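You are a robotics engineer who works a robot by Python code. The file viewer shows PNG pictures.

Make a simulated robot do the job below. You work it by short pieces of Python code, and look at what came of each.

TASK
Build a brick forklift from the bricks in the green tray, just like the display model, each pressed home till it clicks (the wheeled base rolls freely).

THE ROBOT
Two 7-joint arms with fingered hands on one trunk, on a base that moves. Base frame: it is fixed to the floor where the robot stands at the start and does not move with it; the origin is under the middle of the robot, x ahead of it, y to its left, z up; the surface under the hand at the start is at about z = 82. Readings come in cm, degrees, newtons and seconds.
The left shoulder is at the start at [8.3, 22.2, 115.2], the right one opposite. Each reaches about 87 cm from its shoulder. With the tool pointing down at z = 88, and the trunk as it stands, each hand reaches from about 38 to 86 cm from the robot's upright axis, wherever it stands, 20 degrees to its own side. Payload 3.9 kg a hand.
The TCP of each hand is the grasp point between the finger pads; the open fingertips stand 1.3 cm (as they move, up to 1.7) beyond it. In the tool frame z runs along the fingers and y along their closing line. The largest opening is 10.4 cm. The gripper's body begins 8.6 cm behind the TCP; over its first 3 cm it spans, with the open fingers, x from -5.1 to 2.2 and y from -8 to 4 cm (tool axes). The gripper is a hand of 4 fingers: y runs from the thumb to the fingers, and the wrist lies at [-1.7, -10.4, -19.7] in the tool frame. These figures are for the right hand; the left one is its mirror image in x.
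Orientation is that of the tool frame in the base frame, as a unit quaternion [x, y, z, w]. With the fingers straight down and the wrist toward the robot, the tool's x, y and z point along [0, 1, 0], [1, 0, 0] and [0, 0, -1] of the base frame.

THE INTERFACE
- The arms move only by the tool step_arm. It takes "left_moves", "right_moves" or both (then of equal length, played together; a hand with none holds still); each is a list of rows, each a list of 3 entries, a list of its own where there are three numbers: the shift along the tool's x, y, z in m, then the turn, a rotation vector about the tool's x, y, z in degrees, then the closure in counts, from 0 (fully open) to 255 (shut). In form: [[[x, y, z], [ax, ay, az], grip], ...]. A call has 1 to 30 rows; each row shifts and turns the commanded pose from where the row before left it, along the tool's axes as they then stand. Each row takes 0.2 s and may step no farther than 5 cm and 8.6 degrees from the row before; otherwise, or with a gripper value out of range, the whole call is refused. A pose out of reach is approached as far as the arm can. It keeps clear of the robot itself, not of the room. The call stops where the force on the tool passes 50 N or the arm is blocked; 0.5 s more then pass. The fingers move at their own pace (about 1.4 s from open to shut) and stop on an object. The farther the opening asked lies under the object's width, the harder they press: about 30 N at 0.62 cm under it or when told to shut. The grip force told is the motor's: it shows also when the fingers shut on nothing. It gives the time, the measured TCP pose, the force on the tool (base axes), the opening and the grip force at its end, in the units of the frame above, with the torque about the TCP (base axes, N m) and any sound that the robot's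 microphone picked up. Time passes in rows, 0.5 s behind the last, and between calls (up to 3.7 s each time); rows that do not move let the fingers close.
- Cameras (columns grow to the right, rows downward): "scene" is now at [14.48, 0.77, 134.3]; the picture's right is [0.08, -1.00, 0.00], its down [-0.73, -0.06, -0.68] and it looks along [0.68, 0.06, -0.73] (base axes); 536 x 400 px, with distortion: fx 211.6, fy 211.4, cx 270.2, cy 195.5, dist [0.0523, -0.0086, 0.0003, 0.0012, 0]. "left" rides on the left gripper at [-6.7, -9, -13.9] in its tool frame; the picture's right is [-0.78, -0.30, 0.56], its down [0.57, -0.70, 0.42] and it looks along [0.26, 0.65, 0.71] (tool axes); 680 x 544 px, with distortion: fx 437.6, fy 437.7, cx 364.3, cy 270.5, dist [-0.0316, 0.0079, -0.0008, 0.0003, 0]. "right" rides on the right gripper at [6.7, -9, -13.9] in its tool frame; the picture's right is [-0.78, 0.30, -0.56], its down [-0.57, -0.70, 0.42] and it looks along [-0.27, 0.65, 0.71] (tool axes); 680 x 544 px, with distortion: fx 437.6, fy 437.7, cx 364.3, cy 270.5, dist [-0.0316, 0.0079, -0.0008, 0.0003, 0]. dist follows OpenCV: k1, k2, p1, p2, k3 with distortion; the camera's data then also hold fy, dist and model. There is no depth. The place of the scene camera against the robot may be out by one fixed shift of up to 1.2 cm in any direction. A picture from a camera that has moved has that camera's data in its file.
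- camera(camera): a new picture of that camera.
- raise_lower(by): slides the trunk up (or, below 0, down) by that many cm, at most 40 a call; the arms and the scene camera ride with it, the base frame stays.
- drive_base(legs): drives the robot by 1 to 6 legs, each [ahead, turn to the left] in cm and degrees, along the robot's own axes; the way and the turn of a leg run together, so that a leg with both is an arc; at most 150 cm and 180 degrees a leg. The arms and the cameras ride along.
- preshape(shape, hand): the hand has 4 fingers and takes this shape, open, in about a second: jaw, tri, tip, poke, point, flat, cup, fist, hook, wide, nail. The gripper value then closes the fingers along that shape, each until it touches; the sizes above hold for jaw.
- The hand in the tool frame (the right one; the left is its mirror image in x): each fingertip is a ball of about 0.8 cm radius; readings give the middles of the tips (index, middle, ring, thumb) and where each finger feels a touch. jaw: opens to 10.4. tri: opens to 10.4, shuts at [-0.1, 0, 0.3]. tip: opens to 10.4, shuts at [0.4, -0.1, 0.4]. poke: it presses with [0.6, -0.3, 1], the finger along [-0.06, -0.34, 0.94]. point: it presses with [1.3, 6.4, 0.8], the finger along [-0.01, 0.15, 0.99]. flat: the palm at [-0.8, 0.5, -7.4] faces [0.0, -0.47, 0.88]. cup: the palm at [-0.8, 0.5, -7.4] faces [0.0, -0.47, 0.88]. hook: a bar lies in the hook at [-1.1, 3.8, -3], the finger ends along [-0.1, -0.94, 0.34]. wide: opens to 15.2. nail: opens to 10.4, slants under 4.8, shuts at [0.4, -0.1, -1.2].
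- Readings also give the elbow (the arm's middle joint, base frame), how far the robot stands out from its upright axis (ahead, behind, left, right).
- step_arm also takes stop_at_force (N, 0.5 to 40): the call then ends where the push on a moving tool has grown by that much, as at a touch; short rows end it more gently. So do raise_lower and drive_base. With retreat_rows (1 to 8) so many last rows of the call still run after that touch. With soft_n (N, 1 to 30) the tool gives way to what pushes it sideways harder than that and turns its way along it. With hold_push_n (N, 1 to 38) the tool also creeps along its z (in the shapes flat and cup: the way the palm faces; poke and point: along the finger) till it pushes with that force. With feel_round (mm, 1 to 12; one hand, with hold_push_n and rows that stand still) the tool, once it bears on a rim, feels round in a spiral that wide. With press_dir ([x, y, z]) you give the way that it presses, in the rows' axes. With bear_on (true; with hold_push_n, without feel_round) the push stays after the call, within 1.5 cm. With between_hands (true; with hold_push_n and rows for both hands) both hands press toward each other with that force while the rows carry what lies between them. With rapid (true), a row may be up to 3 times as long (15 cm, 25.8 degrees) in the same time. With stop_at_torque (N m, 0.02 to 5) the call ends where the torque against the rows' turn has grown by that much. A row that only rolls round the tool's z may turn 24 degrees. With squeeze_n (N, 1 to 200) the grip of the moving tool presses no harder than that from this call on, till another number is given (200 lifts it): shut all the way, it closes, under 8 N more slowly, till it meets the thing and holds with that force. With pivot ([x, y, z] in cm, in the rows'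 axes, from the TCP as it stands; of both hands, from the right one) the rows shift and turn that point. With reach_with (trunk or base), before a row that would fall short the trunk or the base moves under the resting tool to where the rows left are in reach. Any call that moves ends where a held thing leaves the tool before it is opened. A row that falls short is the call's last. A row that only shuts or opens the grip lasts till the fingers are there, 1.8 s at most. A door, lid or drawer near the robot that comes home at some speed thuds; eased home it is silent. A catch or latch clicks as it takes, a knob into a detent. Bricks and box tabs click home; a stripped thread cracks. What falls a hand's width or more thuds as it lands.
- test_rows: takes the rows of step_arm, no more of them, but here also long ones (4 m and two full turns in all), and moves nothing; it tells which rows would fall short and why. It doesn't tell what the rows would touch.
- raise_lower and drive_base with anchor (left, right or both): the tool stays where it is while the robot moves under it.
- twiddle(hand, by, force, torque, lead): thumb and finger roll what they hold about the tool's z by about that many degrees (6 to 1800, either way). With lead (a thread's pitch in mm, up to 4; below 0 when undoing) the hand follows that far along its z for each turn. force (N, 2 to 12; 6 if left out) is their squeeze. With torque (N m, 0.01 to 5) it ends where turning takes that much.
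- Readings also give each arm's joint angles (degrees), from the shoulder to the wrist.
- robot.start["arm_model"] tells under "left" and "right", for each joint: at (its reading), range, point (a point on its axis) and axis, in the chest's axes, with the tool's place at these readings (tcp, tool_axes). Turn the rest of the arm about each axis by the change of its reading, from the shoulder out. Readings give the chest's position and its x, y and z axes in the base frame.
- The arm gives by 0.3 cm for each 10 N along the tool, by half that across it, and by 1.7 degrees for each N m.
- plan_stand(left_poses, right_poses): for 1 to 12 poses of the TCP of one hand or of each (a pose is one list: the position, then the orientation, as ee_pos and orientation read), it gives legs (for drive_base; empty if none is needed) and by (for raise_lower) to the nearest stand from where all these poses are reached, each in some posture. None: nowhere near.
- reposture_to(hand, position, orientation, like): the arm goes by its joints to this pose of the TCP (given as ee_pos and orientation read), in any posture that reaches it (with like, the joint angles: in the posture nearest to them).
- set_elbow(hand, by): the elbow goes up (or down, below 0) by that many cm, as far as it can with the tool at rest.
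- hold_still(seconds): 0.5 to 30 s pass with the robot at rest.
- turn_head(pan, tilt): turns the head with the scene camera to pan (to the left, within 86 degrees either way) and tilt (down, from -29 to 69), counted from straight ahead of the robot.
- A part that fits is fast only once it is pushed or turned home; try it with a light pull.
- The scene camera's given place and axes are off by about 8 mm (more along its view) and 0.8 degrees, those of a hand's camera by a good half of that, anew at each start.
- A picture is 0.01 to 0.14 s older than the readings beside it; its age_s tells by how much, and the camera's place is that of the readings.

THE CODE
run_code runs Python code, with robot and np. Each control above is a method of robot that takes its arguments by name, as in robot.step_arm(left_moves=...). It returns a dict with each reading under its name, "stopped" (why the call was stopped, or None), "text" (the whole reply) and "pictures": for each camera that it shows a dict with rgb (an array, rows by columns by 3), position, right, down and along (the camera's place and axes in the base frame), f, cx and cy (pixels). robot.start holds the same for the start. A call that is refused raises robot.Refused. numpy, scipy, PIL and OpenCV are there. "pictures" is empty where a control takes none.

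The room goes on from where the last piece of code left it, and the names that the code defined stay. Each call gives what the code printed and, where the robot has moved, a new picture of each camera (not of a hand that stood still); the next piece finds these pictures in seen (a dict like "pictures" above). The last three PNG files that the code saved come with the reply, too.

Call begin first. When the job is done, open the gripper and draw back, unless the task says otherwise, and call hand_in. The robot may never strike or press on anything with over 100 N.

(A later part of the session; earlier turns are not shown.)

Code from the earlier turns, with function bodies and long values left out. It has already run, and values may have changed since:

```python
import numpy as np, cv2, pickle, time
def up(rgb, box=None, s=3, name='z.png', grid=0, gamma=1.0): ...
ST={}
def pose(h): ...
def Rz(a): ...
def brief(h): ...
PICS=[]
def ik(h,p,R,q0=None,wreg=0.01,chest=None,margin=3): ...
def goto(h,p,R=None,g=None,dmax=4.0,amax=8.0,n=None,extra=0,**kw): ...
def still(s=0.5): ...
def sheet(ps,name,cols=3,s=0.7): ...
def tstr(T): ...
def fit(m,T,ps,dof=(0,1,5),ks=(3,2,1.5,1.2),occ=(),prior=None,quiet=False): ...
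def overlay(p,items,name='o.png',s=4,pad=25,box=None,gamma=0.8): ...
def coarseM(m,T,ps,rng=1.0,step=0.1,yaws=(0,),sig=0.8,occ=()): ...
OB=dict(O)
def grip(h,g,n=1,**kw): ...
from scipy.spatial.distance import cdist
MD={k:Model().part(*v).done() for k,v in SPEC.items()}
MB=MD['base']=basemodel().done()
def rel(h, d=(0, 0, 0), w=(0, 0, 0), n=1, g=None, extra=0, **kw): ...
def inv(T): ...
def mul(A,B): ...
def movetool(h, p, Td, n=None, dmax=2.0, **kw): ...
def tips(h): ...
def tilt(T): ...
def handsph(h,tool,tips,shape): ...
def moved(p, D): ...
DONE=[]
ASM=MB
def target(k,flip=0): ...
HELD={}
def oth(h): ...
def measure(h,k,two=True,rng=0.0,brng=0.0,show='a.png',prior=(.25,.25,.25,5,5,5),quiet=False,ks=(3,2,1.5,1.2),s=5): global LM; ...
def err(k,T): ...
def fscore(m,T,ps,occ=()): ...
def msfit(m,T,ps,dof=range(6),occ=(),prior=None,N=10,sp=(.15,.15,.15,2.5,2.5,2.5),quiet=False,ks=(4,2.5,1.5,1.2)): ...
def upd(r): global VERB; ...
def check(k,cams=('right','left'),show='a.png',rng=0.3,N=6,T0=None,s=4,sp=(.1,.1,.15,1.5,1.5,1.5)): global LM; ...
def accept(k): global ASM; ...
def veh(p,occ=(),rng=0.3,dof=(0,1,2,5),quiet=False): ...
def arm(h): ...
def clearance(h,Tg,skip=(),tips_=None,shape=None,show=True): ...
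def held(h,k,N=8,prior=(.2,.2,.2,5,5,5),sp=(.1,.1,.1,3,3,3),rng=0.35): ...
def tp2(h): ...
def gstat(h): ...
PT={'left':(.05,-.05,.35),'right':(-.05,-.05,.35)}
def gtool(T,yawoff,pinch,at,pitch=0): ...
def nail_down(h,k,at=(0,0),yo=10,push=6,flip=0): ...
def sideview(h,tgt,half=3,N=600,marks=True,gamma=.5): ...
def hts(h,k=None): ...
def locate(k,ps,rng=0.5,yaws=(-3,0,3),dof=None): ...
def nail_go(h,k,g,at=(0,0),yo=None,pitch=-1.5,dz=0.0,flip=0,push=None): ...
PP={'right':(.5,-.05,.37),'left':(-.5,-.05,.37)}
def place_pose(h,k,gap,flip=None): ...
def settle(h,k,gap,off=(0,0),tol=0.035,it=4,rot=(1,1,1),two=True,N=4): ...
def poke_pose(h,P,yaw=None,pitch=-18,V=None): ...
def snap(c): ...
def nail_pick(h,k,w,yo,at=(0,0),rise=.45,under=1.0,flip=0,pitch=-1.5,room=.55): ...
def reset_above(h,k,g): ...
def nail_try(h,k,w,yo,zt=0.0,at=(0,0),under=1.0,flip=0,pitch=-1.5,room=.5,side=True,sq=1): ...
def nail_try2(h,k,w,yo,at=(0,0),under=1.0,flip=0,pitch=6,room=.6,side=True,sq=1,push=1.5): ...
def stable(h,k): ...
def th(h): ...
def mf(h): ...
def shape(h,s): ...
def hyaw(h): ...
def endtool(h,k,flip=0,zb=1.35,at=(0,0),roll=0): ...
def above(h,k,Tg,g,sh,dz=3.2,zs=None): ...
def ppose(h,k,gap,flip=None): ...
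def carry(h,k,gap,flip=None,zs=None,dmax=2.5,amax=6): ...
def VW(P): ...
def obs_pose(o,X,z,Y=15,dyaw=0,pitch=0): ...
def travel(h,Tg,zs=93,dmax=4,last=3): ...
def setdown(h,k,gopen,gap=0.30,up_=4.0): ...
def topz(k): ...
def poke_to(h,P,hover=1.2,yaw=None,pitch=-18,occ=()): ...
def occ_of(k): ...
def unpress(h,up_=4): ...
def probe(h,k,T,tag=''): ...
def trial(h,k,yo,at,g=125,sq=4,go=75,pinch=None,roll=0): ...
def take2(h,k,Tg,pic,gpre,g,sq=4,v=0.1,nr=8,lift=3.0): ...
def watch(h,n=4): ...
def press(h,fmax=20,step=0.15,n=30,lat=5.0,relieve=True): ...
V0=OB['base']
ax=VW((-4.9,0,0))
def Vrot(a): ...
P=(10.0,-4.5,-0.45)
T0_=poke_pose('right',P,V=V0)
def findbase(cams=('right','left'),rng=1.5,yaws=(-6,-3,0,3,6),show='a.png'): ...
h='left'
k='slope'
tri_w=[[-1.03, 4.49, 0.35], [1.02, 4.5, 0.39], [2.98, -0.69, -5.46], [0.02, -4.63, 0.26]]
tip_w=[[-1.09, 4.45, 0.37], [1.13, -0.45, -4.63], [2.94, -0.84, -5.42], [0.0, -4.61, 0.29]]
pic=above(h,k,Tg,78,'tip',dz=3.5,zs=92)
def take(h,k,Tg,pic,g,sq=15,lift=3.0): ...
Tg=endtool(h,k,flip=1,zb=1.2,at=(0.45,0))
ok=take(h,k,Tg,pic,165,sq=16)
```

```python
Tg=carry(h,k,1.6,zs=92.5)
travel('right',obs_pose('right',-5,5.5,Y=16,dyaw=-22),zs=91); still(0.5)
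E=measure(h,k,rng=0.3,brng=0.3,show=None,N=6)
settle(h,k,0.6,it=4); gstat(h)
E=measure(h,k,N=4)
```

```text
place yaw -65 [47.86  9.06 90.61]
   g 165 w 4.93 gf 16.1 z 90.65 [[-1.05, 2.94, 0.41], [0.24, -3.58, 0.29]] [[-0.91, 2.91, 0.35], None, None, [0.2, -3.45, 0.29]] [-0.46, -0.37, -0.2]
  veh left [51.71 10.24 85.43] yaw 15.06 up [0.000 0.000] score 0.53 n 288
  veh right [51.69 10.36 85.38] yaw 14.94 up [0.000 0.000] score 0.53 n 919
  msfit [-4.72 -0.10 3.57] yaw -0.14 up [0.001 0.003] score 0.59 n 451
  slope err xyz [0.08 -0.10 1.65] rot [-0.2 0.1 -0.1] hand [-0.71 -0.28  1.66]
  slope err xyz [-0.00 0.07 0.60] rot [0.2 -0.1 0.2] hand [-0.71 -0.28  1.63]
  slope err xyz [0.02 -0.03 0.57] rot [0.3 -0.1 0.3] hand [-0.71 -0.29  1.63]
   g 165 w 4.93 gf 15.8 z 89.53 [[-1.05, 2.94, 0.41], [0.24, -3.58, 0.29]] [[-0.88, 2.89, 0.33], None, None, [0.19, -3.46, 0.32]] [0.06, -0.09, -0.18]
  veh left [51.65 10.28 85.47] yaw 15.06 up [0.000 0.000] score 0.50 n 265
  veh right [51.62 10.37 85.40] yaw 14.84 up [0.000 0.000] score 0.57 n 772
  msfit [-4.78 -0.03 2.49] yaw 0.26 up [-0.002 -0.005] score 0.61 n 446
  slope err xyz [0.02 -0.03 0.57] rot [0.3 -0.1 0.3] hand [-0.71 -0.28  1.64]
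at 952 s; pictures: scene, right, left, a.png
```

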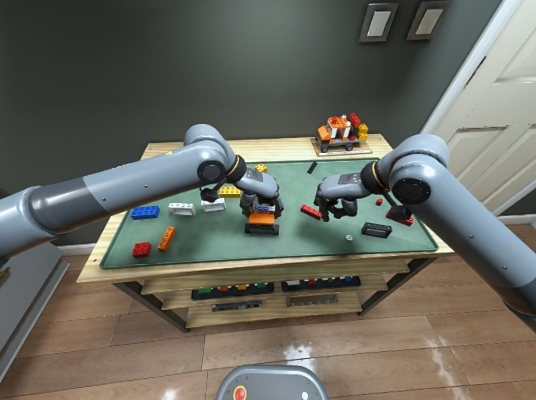

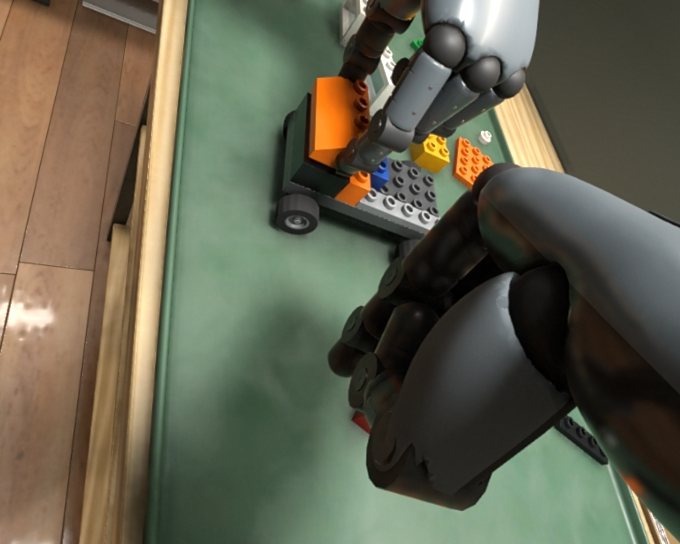

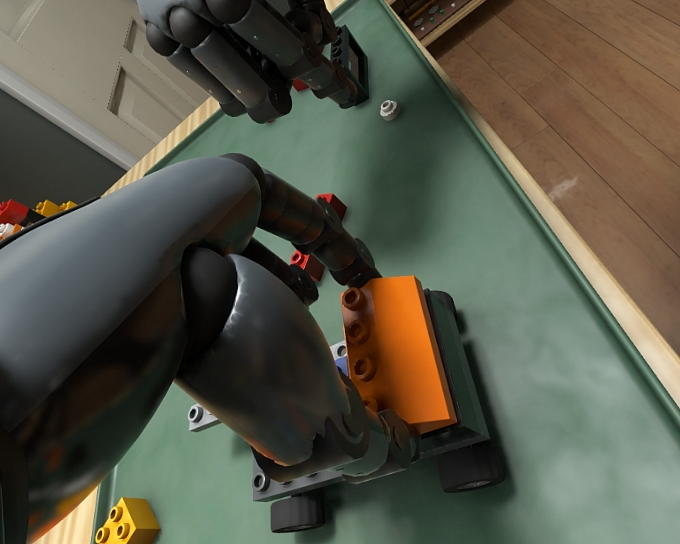

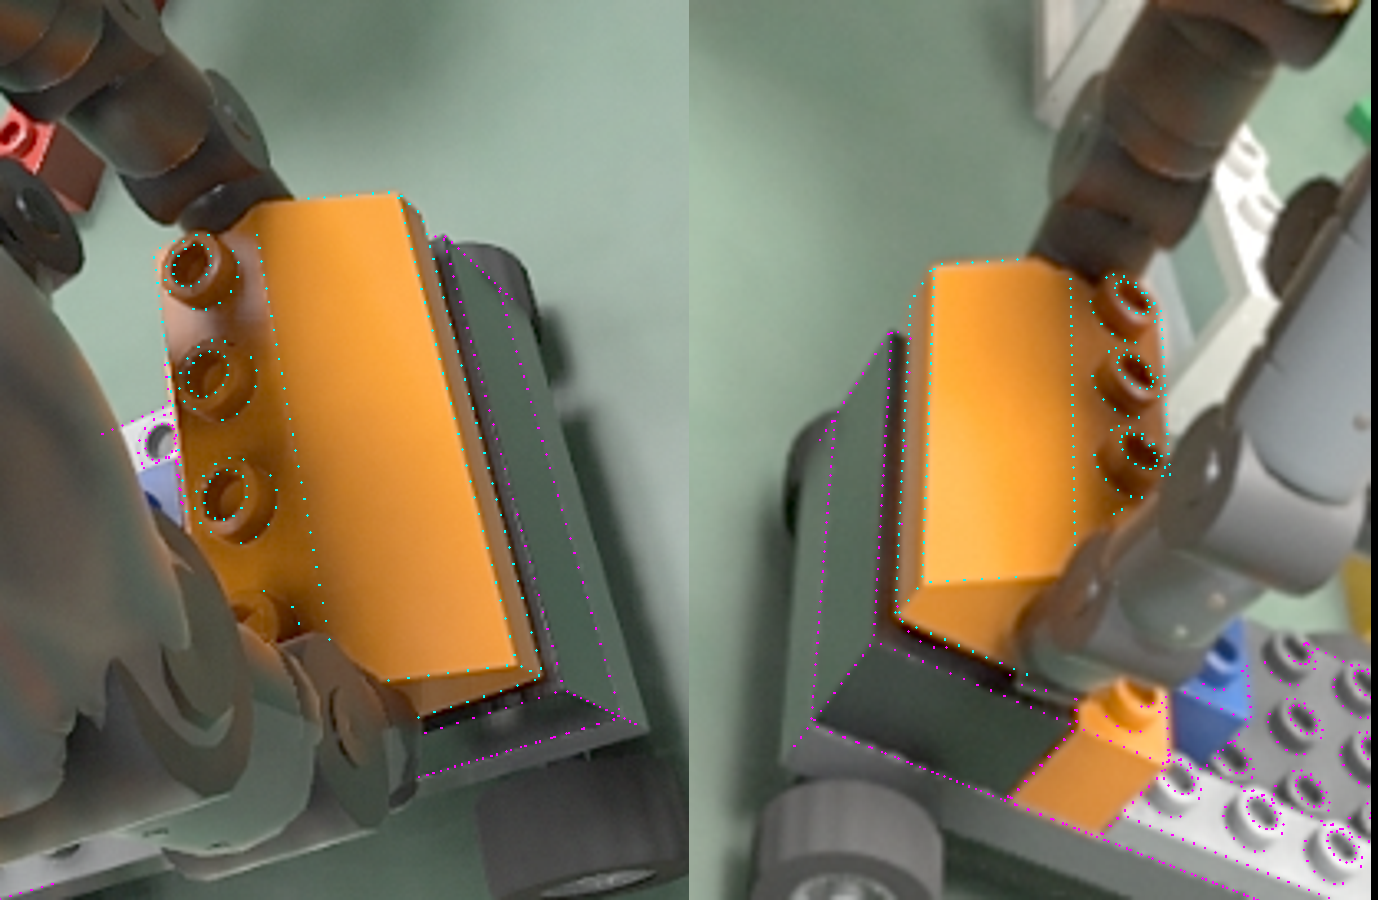

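```python
setdown(h,k,76,gap=0.36)
def hsph(h,Tg,tips_=None,shape_=None):
    S=handsph(h,Tg,ST[h+'_fingertips'] if tips_ is None else tips_,shape_ or ST[h+'_shape'])
    ex=np.array([[-3.5,2.6,-9.5,1.5],[-1.2,2.6,-9.5,1.5],[1.1,2.6,-9.5,1.5],[-3,0.3,-12,2.0],[0,0.3,-12,2.0],[-2.5,-3,-14.5,2.4],[-0.5,-3,-14.5,2.4],[-1.7,-6.5,-17,3.4],[-1.7,-10.4,-19.7,4.8],[6.7,-9,-13.9,2.8],[-1,-4.5,-9,2.6]])
    P=ex[:,:3]*[1 if h=='right' else -1,1,1]
    return np.r_[S,np.c_[P@Tg[1].T+Tg[0],ex[:,3]]]
def hgap(TL,TR,tl=None,tr=None,sl=None,sr=None):
    A=hsph('left',TL,tl,sl); B=hsph('right',TR,tr,sr)
    return (cdist(A[:,:3],B[:,:3])-A[:,3,None]-B[None,:,3]).min()
rel(h,d=(0,0,1.5),n=1); shape('left','poke'); tips('left'); tips('right')
POKE_T={hh:ST[hh+'_fingertips'] for hh in ('left','right')}
TL=poke_pose('left',(-4.5,0,4.4))
for P,yw,pt in (((3.2,0,0.0),None,-18),((4.8,0,0.0),None,-18),((4.8,-2.4,0.95),None,-18),((4.8,-2.4,0.95),None,-26),((4.8,0,0.0),None,-26),((8,-2.4,0.95),None,-18)):
    TR=poke_pose('right',P,yaw=yw,pitch=pt); print(P,pt,'gap %.1f'%hgap(TL,TR),end=''); clearance('right',TR)
```

```text
g 165 w 4.93 gf 16.0 z 89.36 [[-1.05, 2.94, 0.41], [0.24, -3.58, 0.29]] [[-0.86, 2.89, 0.43], None, None, [0.35, -3.4, 0.33]] [0.18, 0.41, 0.3]
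  slope err xyz [-0.01 0.01 0.41] rot [-0.1 0.2 -0.3] hand [-0.71 -0.3   1.61]
  veh right [51.60 10.35 85.41] yaw 14.95 up [0.000 0.000] score 0.57 n 856
  veh left [51.65 10.30 85.46] yaw 15.17 up [0.000 0.000] score 0.48 n 390
  msfit [-4.80 0.01 2.30] yaw -0.04 up [-0.001 -0.006] score 0.69 n 575
  slope err xyz [-0.00 0.01 0.38] rot [0.3 -0.1 -0.0]
   tips [[-0.63, -0.28, 0.25], [1.14, -0.24, -3.98], [3.0, -0.7, -5.05], [-1.74, 0.2, -3.39]]
   tips [[0.82, 0.03, 0.3], [-1.09, -0.46, -4.47], [-2.93, -0.72, -5.42], [0.72, -0.35, -4.04]]
(3.2, 0, 0.0) -18 gap 0.8   clear [(-0.14, 'base'), (0.76, '*forkC'), (2.18, '*blue12')]
(4.8, 0, 0.0) -18 gap 2.4   clear [(-0.14, 'base'), (0.76, '*forkC'), (3.77, '*blue12')]
(4.8, -2.4, 0.95) -18 gap 2.8   clear [(0.07, '*forkC'), (0.81, 'base'), (3.86, '*blue12')]
(4.8, -2.4, 0.95) -26 gap 3.0   clear [(0.07, '*forkC'), (0.81, 'base'), (3.86, '*blue12')]
(4.8, 0, 0.0) -26 gap 2.2   clear [(-0.14, 'base'), (0.76, '*forkC'), (3.74, '*blue12')]
(8, -2.4, 0.95) -18 gap 5.9   clear [(0.07, '*forkC'), (1.46, 'base'), (7.03, '*blue12')]
at 960 s; pictures: scene, left, a.png
```

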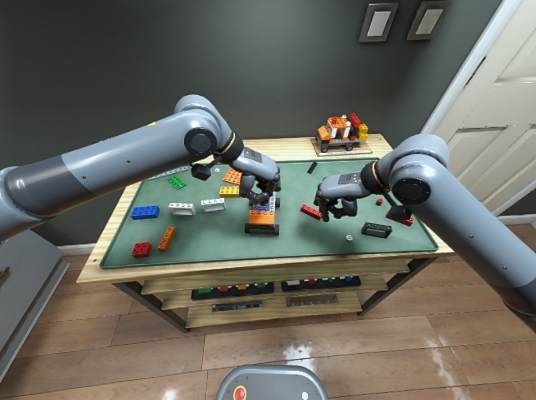

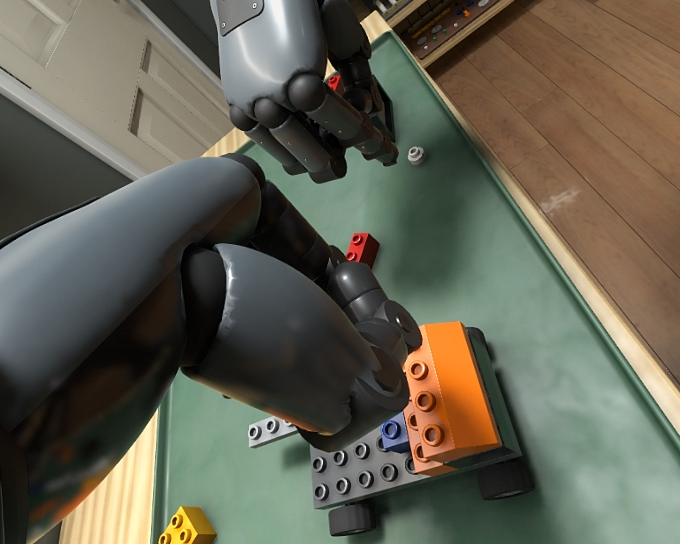

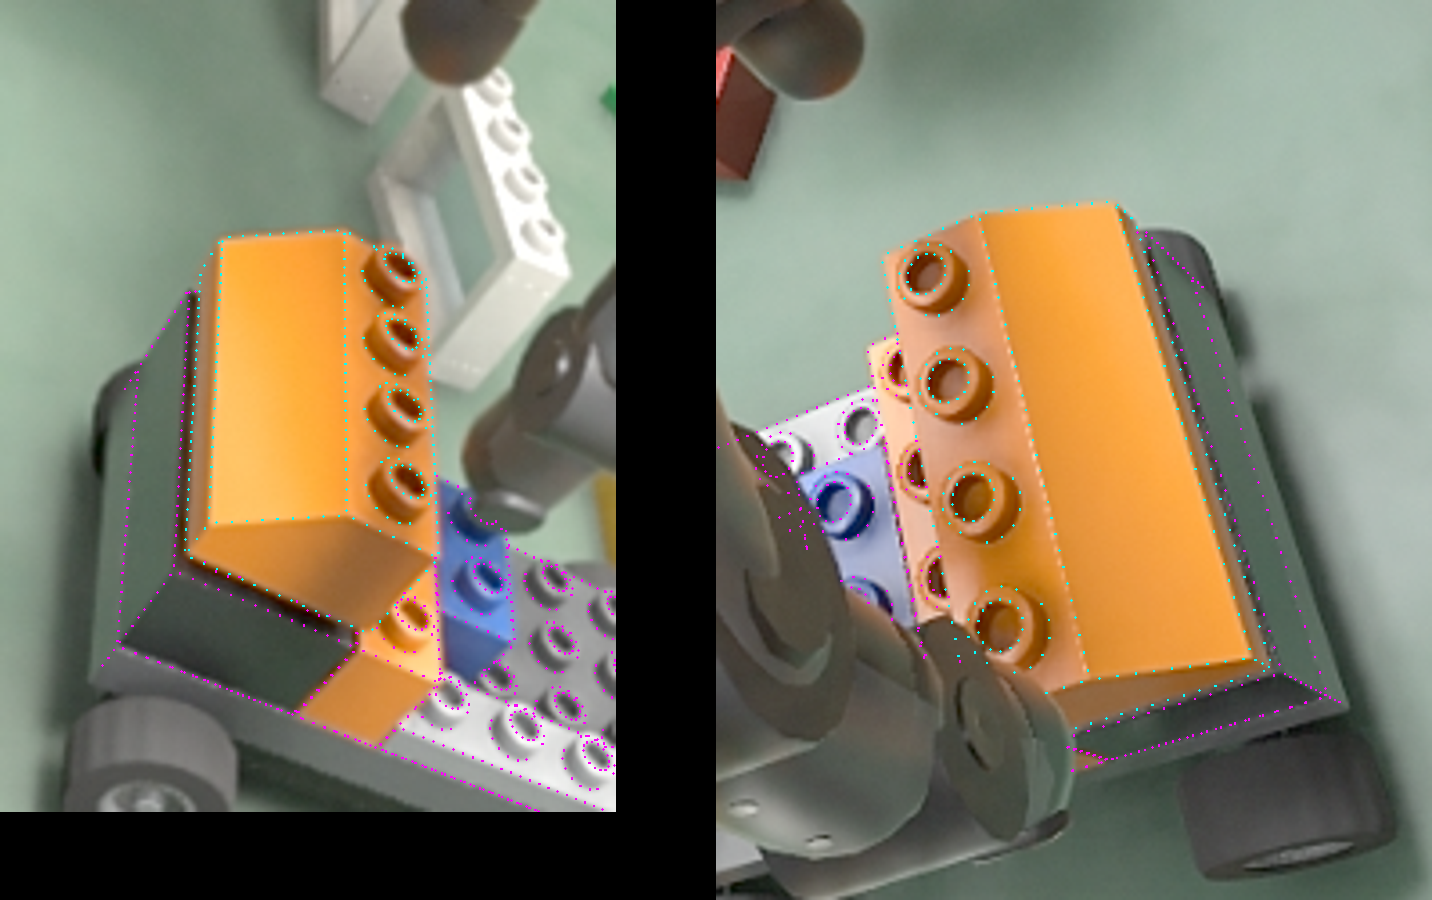

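```python
oc=occ_of(k)
Tq=poke_pose('left',(-4.55,0,topz(k)+0.38+2.0)); goto('left',Tq[0],Tq[1],dmax=2)
shape('right','poke'); tips('right')
Tq=poke_pose('right',(4.8,-5,2.5)); goto('right',Tq[0],Tq[1],dmax=3)
poke_to('right',(4.8,0,0.15),hover=1.5,occ=oc)
press('right',fmax=8,step=0.15)
poke_to('left',(-4.55,0,topz(k)+0.38+0.33),occ=oc)
ok=press('left',fmax=33,step=0.2); print(ok, ST['right_wrist_force'])
```

```text
tips [[0.82, 0.03, 0.3], [-1.09, -0.46, -4.47], [-2.93, -0.72, -5.42], [0.72, -0.35, -4.04]]
  veh right [51.62 10.37 85.63] yaw 15.23 up [0.000 0.000] score 0.59 n 1021
right t 966.6 p [56.95 11.49 86.79] yaw 95.3 z [-0.03, 0.309, -0.951] F [0.8, -0.1, 0.4] M [0.05, 0.02, 0.04] w 0.0 gf 0.1 stop None
   >> ['heard: pop']
   press 86.72:0.3 86.73:1.4 86.66:4.0 86.60:5.5 86.47:8.7 no click
  veh left [51.98 10.42 85.40] yaw 15.06 up [0.000 0.000] score 0.61 n 475
left t 976.0 p [48.37  9.62 91.44] yaw -65.1 z [0.134, -0.284, -0.949] F [0.1, 0.3, -1.2] M [0.0, 0.0, 0.0] w 0.01 gf 0.1 stop None
   >> ['heard: click']
   press 91.25:1.9 91.22:5.0 91.24:8.3 91.20:11.5 91.06:13.0 91.04:15.8(1.8,0.6) 90.60:12.4(1.6,-3.2) CLICK
1 [1.4, -4.1, 6.9]
at 982 s; pictures: scene, right, left
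```

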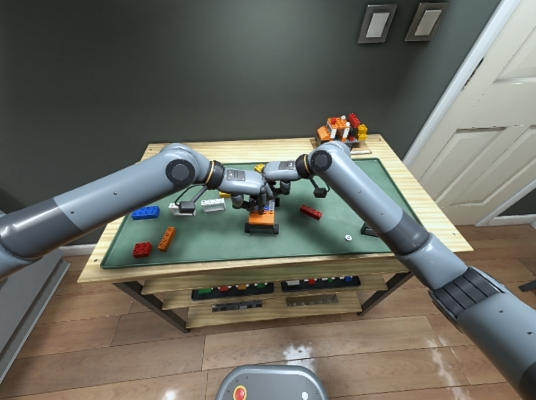

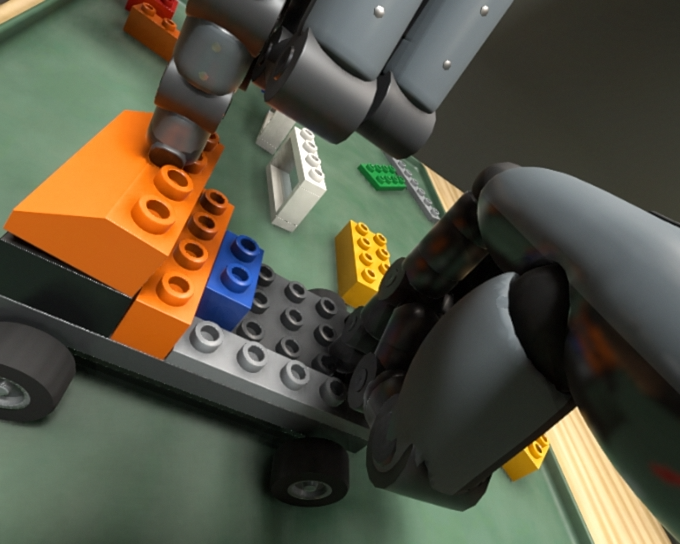

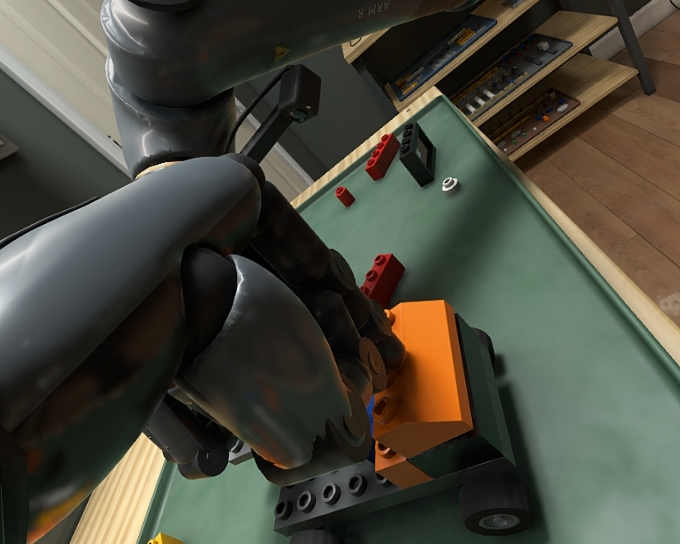

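```python
unpress('left',3.5); travel('left',obs_pose('left',-3,6.5,Y=12,dyaw=22),zs=93)
unpress('right',3); 
Tq=obs_pose('right',-4,4.5,Y=13,dyaw=-20); goto('right',Tq[0],Tq[1],dmax=3); still(0.5)
check(k,T0=target(k),rng=0.5)
ps=LM['qs']
for kk in DONE:
    oc=[(MD[j],target(j)) for j in DONE+[k] if j!=kk]+[(MB,(np.zeros(3),np.eye(3)))]
    T=msfit(MD[kk],target(kk),ps,occ=oc,prior=(.3,.3,.3,5,5,5),N=4,quiet=True); E=err(kk,T); print(kk,E[0].round(2),E[1].round(1),fscore(MD[kk],T,ps,oc))
```

```text
veh right [51.92 10.84 85.53] yaw 17.56 up [0.000 0.000] score 0.50 n 734
  veh left [51.94 10.75 85.46] yaw 17.31 up [0.000 0.000] score 0.57 n 842
  msfit [-4.81 -0.02 2.15] yaw 0.43 up [0.102 -0.014] score 0.61 n 590
  slope err xyz [-0.01 -0.02 0.23] rot [0.8 5.8 0.4]
blue12 [-0.04  0.    0.01] [0.1 0.9 0.7] (np.float64(0.667854205412194), 216)
forkC [0.04 0.03 0.  ] [ 0.2 -0.1  0.5] (np.float64(0.6823503450335422), 318)
orangeR [-0.05  0.02  0.02] [0.4 2.2 0.3] (np.float64(0.5964271535241903), 232)
black24 [-0.03 -0.03  0.1 ] [-0.  -0.1  0.1] (np.float64(0.589381846340244), 238)
at 991 s; pictures: scene, right, left, a.png
```

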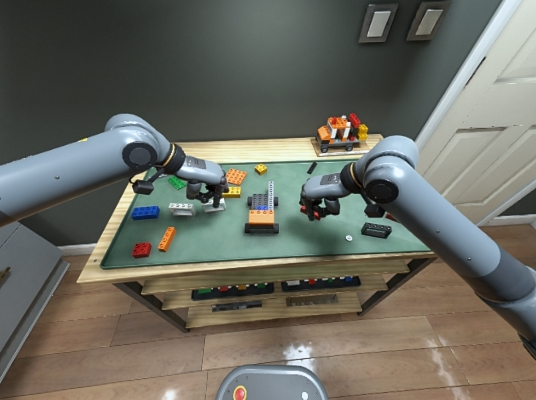

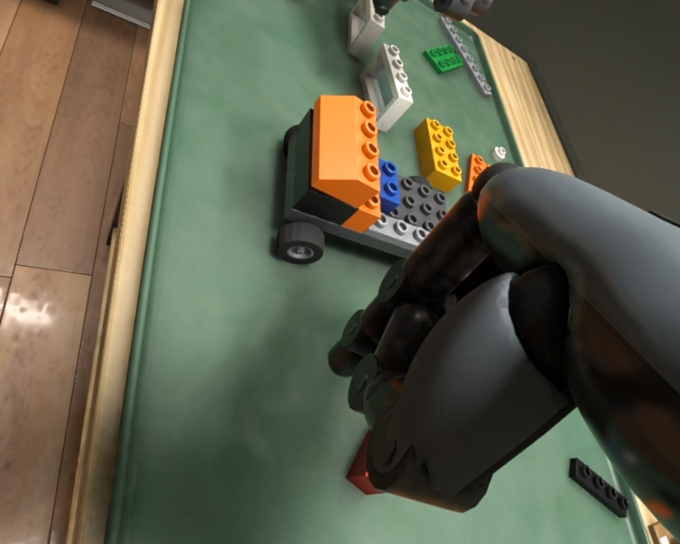

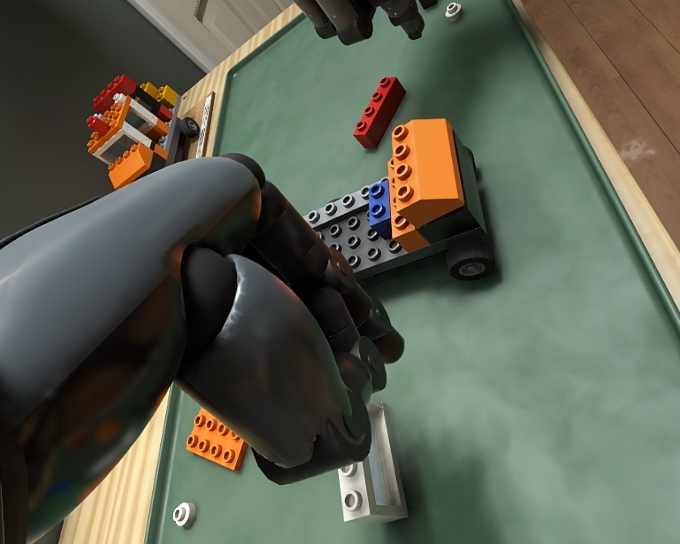

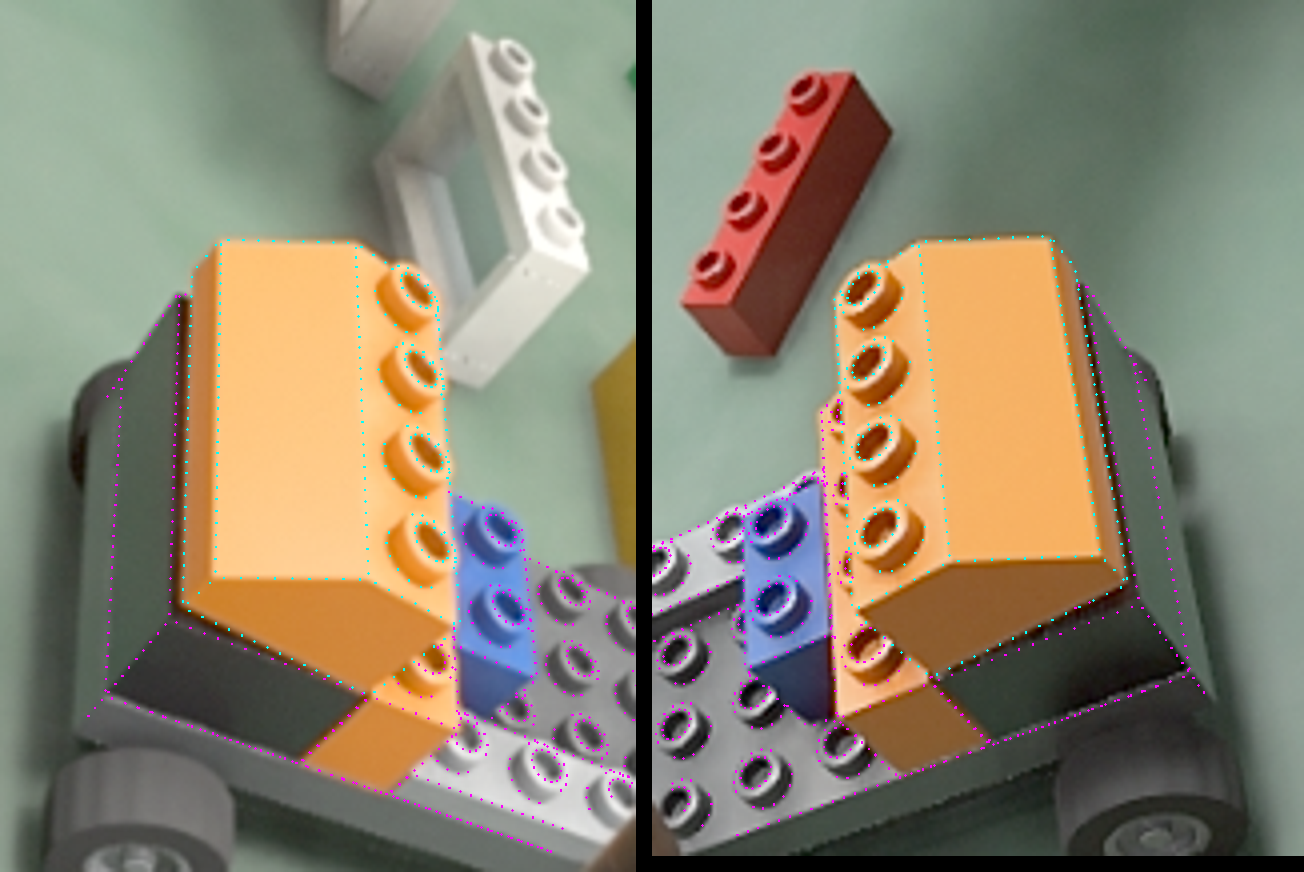

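```python
def press(h,fmax=20,step=0.15,n=30,lat=5.0,stop_click=False,more=1.25):
    log=[];cl=0;fm=fmax
    for i in range(n):
        F=np.array(ST.get(h+'_mean force') if i else (0,0,0),float)
        d=np.array([0,0,-step])
        if np.hypot(*F[:2])>1.5: d[:2]=np.clip(F[:2]*0.015,-0.07,0.07)
        rel(h,d=d,extra=2)
        F=np.array(ST[h+'_mean force']); log.append('%.2f:%.1f'%(ST[h+'_ee_pos'][2],F[2])+('(%.1f,%.1f)'%tuple(F[:2]) if np.hypot(*F[:2])>1.5 else ''))
        c=ST['text'].count('click'); cl+=c
        if c: log.append('CLICK')
        if 'pop' in ST['text']: log.append('POP')
        if (cl and stop_click) or F[2]>fm or ST['stopped']: break
        if np.hypot(*F[:2])>lat+0.1*F[2]: log.append('SIDE'); break
    print('   press',' '.join(log)); return cl
oc=occ_of(k)
Tq=poke_pose('right',(4.8,-5,3.5)); goto('right',Tq[0],Tq[1],dmax=3)
poke_to('right',(4.8,0,0.2),hover=1.5,occ=oc)
press('right',fmax=5,step=0.15)
poke_to('left',(-4.7,0,topz(k)+0.25+0.33),occ=oc)
ok=press('left',fmax=38,step=0.2); print(ok, ST['right_wrist_force'])
```

```text
veh right [51.85 10.69 85.50] yaw 17.83 up [0.000 0.000] score 0.63 n 884
right t 996.4 p [57.04 12.2  87.07] yaw 97.7 z [-0.046, 0.3, -0.953] F [0.8, 1.0, -0.5] M [-0.02, -0.01, -0.02] w 0.0 gf 0.1 stop None
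   press 87.01:1.4 87.01:3.9 86.84:6.4
  veh left [51.87 10.72 85.48] yaw 17.90 up [0.000 0.000] score 0.67 n 484
left t 1003.6 p [48.01  9.71 91.22] yaw -62.5 z [0.142, -0.272, -0.952] F [0.2, 0.1, -0.9] M [-0.03, -0.02, 0.01] w 0.01 gf 0.0 stop None
   press 90.95:0.3 90.94:3.5 90.95:6.8 90.88:10.8(-1.6,1.7) 90.87:13.6(-2.2,1.8) 90.77:17.0(-2.3,3.8) 90.75:18.5(-2.3,4.7) 90.86:21.9(-3.2,4.9) 90.79:25.5(-3.6,4.4) 90.78:27.1(-3.2,4.7) 90.77:31.9(-2.9,3.8) 90.76:34.5(-2.5,2.7) 90.79:37.7(-2.3,1.9) 90.78:41.0(-1.9,0.8)
0 [0.5, 0.8, 2.6]
at 1016 s; pictures: scene, right, left
```

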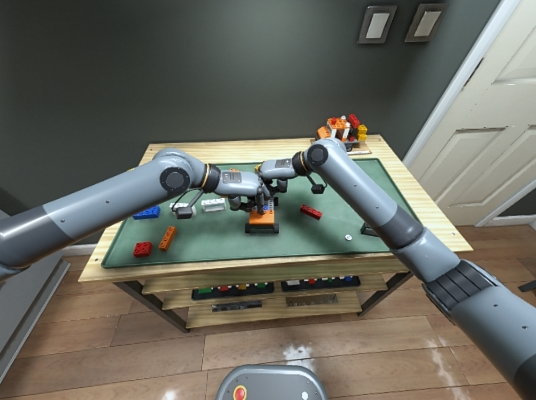

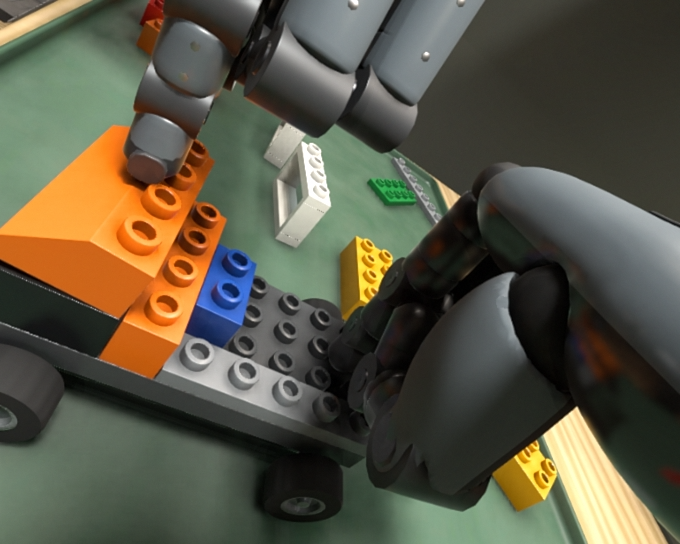

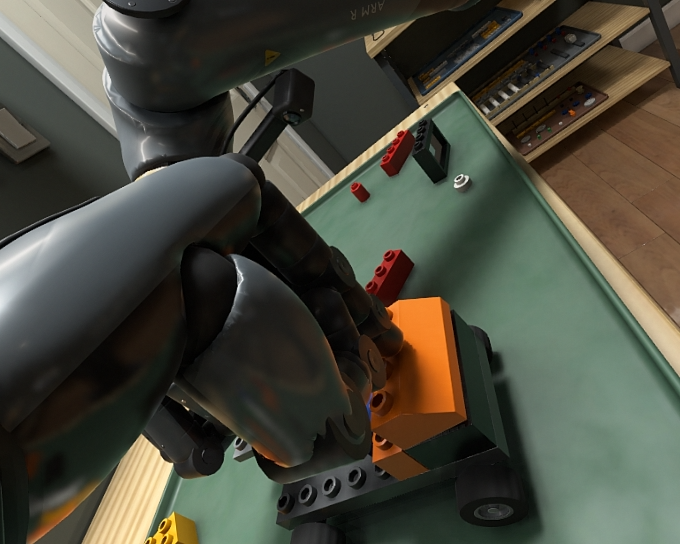

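```python
check(k,T0=LM['T'],rng=0.3)
pr=PICS[-2]
up(pr['rgb'],(0,100,300,440),s=4,name='b.png',gamma=0.6)
```

```text
veh right [51.69 10.71 85.53] yaw 17.97 up [0.000 0.000] score 0.59 n 771
  veh left [51.79 10.58 85.55] yaw 18.25 up [0.000 0.000] score 0.61 n 395
  msfit [-4.80 0.01 2.07] yaw 0.06 up [0.098 0.001] score 0.63 n 306
  slope err xyz [0.00 0.01 0.15] rot [-0.0 5.6 0.1]
at 1016 s; pictures: a.png, b.png
```

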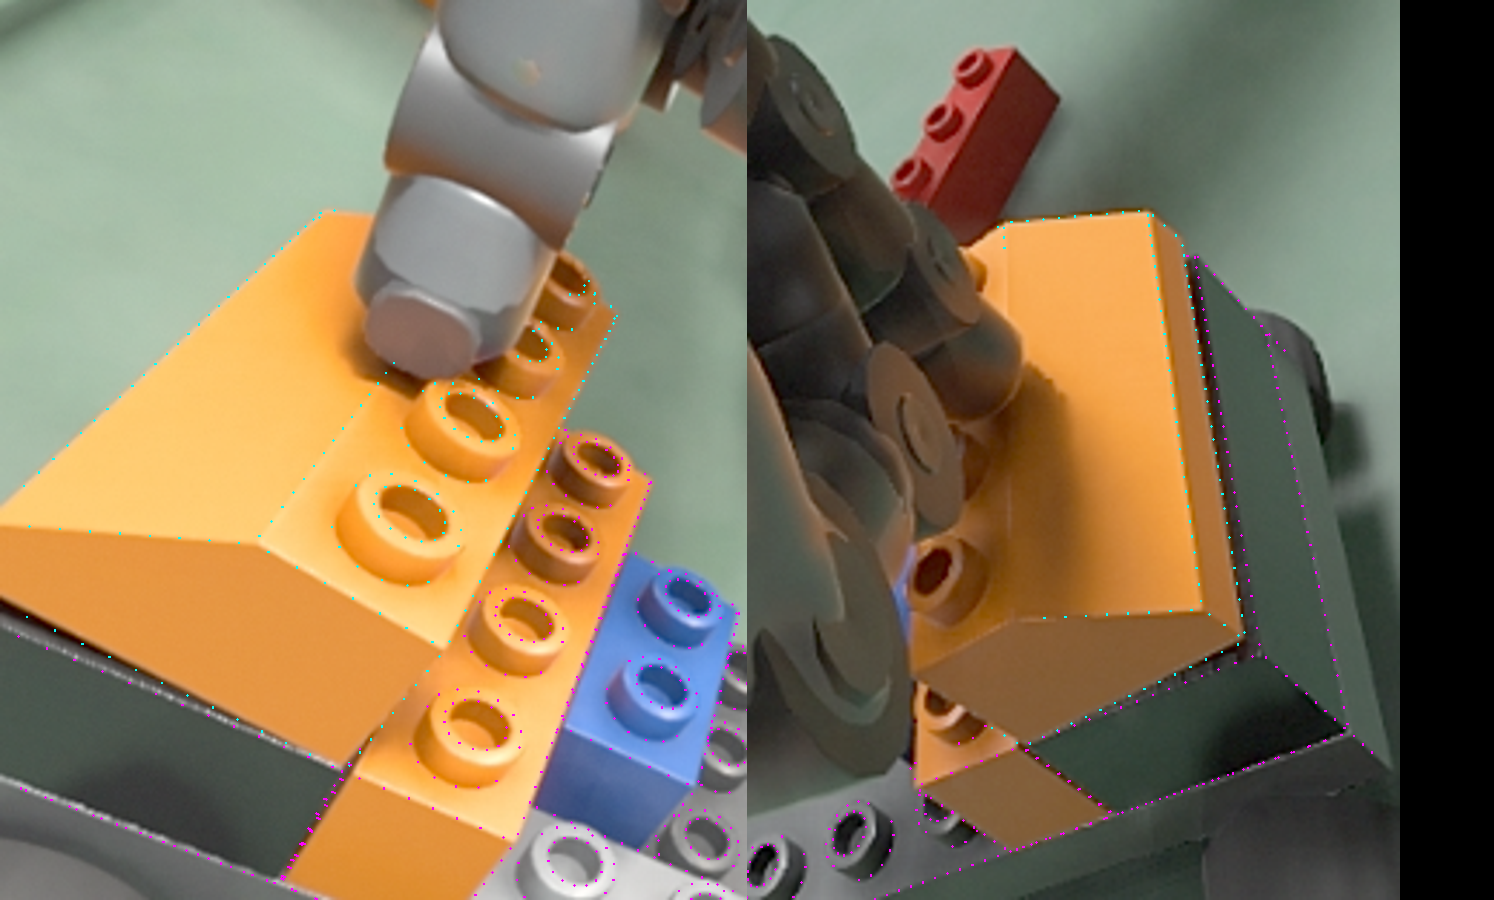

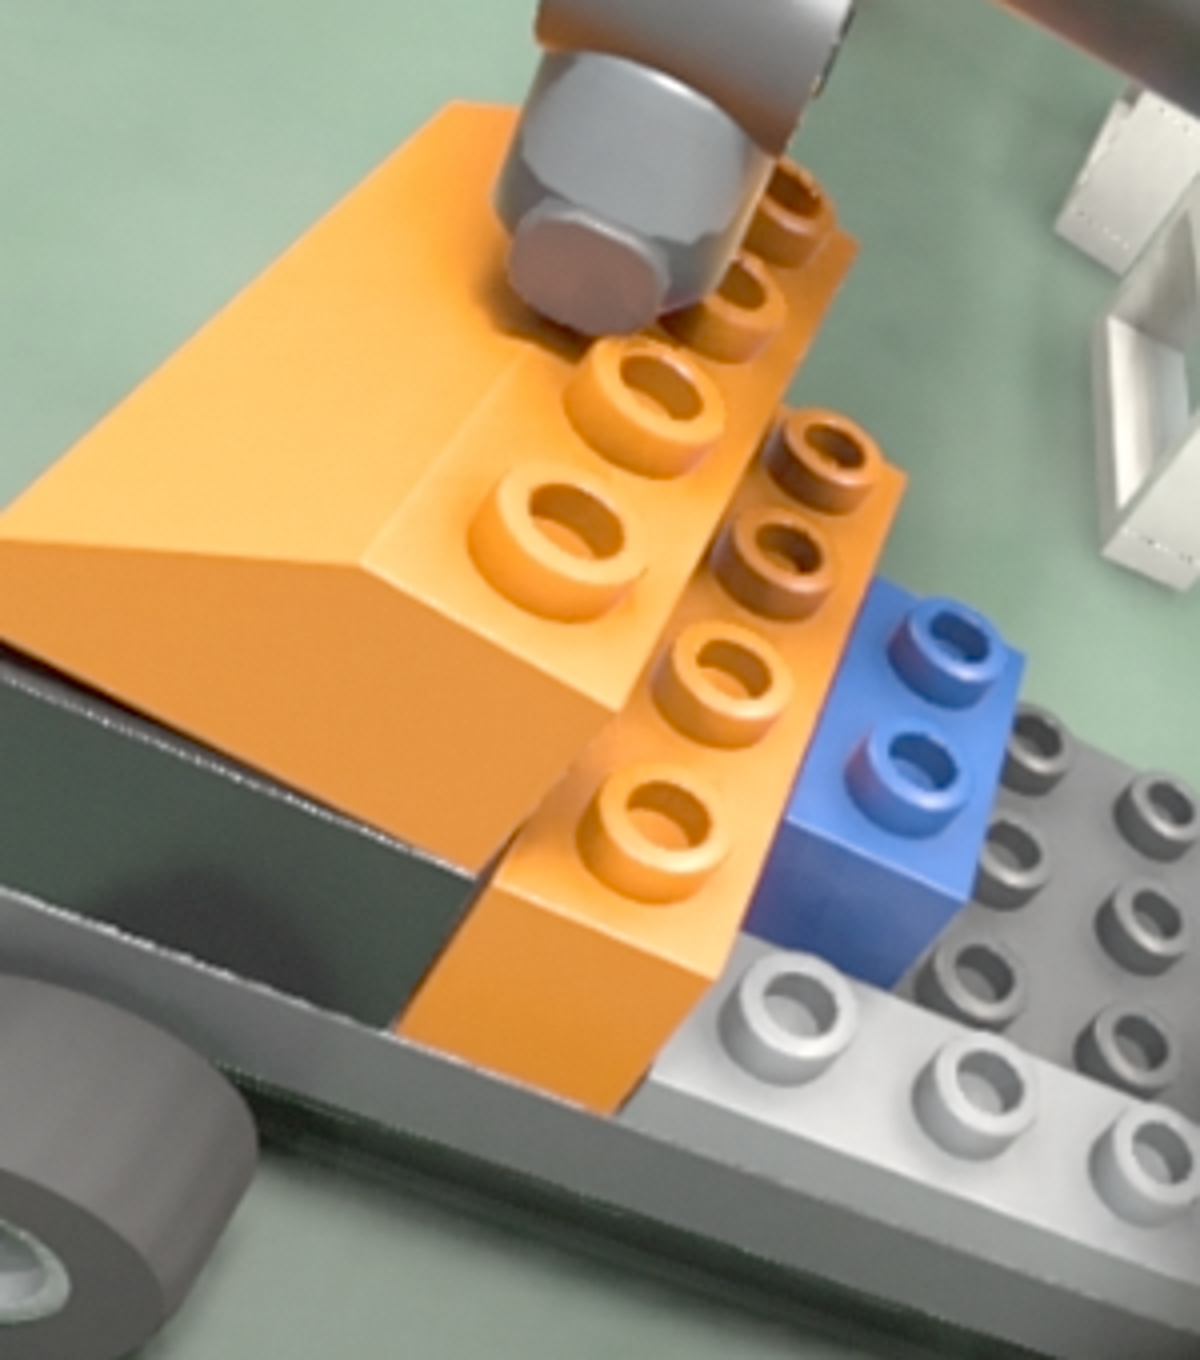

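```python
oc=occ_of(k)
rel('left',d=(0,0,2.2),n=6); rel('left',d=(0,0,1.5),n=2); still(0.5); print(ST['right_mean force'],ST['left_mean force'])
press('right',fmax=7,step=0.1)
shape('left','poke'); tips('left')
poke_to('left',(-5.9,0,3.5),hover=1.5,occ=oc)
ok=press('left',fmax=30,step=0.2,lat=6,stop_click=True); print(ok, ST['right_wrist_force'])
check(k,T0=target(k) if ok else LM['T'],rng=0.3)
```

```text
[0.16, 0.53, 5.61] [-0.09, -0.08, -0.18]
   press 86.83:6.9 86.83:8.9
   tips [[-0.75, -0.06, 0.37], [1.09, -0.33, -4.68], [3.03, -0.75, -5.43], [-0.71, -0.39, -4.01]]
  veh left [51.93 10.62 85.45] yaw 18.10 up [0.000 0.000] score 0.67 n 440
left t 1026.9 p [46.92  9.11 90.2 ] yaw -61.8 z [0.147, -0.269, -0.952] F [-0.3, 0.4, -0.2] M [-0.01, 0.0, -0.01] w 0.01 gf 0.0 stop None
   press 90.19:0.2 90.15:4.6 90.07:6.0(-1.9,0.2) 89.89:9.4(-2.8,-0.5) 89.85:12.6(-4.5,1.0) 89.64:12.8(-4.7,0.3) 89.81:15.1(-5.4,0.3) 89.56:15.3(-7.2,-0.8) 89.23:16.4(-7.0,-1.1) 89.22:18.2(-6.7,-2.2) 89.08:20.5(-8.3,-3.4) SIDE
0 [7.9, 4.0, 6.0]
  veh right [52.01 10.79 85.50] yaw 18.27 up [0.000 0.000] score 0.57 n 816
  veh left [52.09 10.75 85.46] yaw 18.39 up [0.000 0.000] score 0.62 n 314
  msfit [-4.77 -0.14 2.11] yaw 0.17 up [0.108 0.002] score 0.19 n 222
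  slope err xyz [0.03 -0.14 0.19] rot [-0.1 6.2 0.2]
at 1038 s; pictures: scene, right, left, a.png
```

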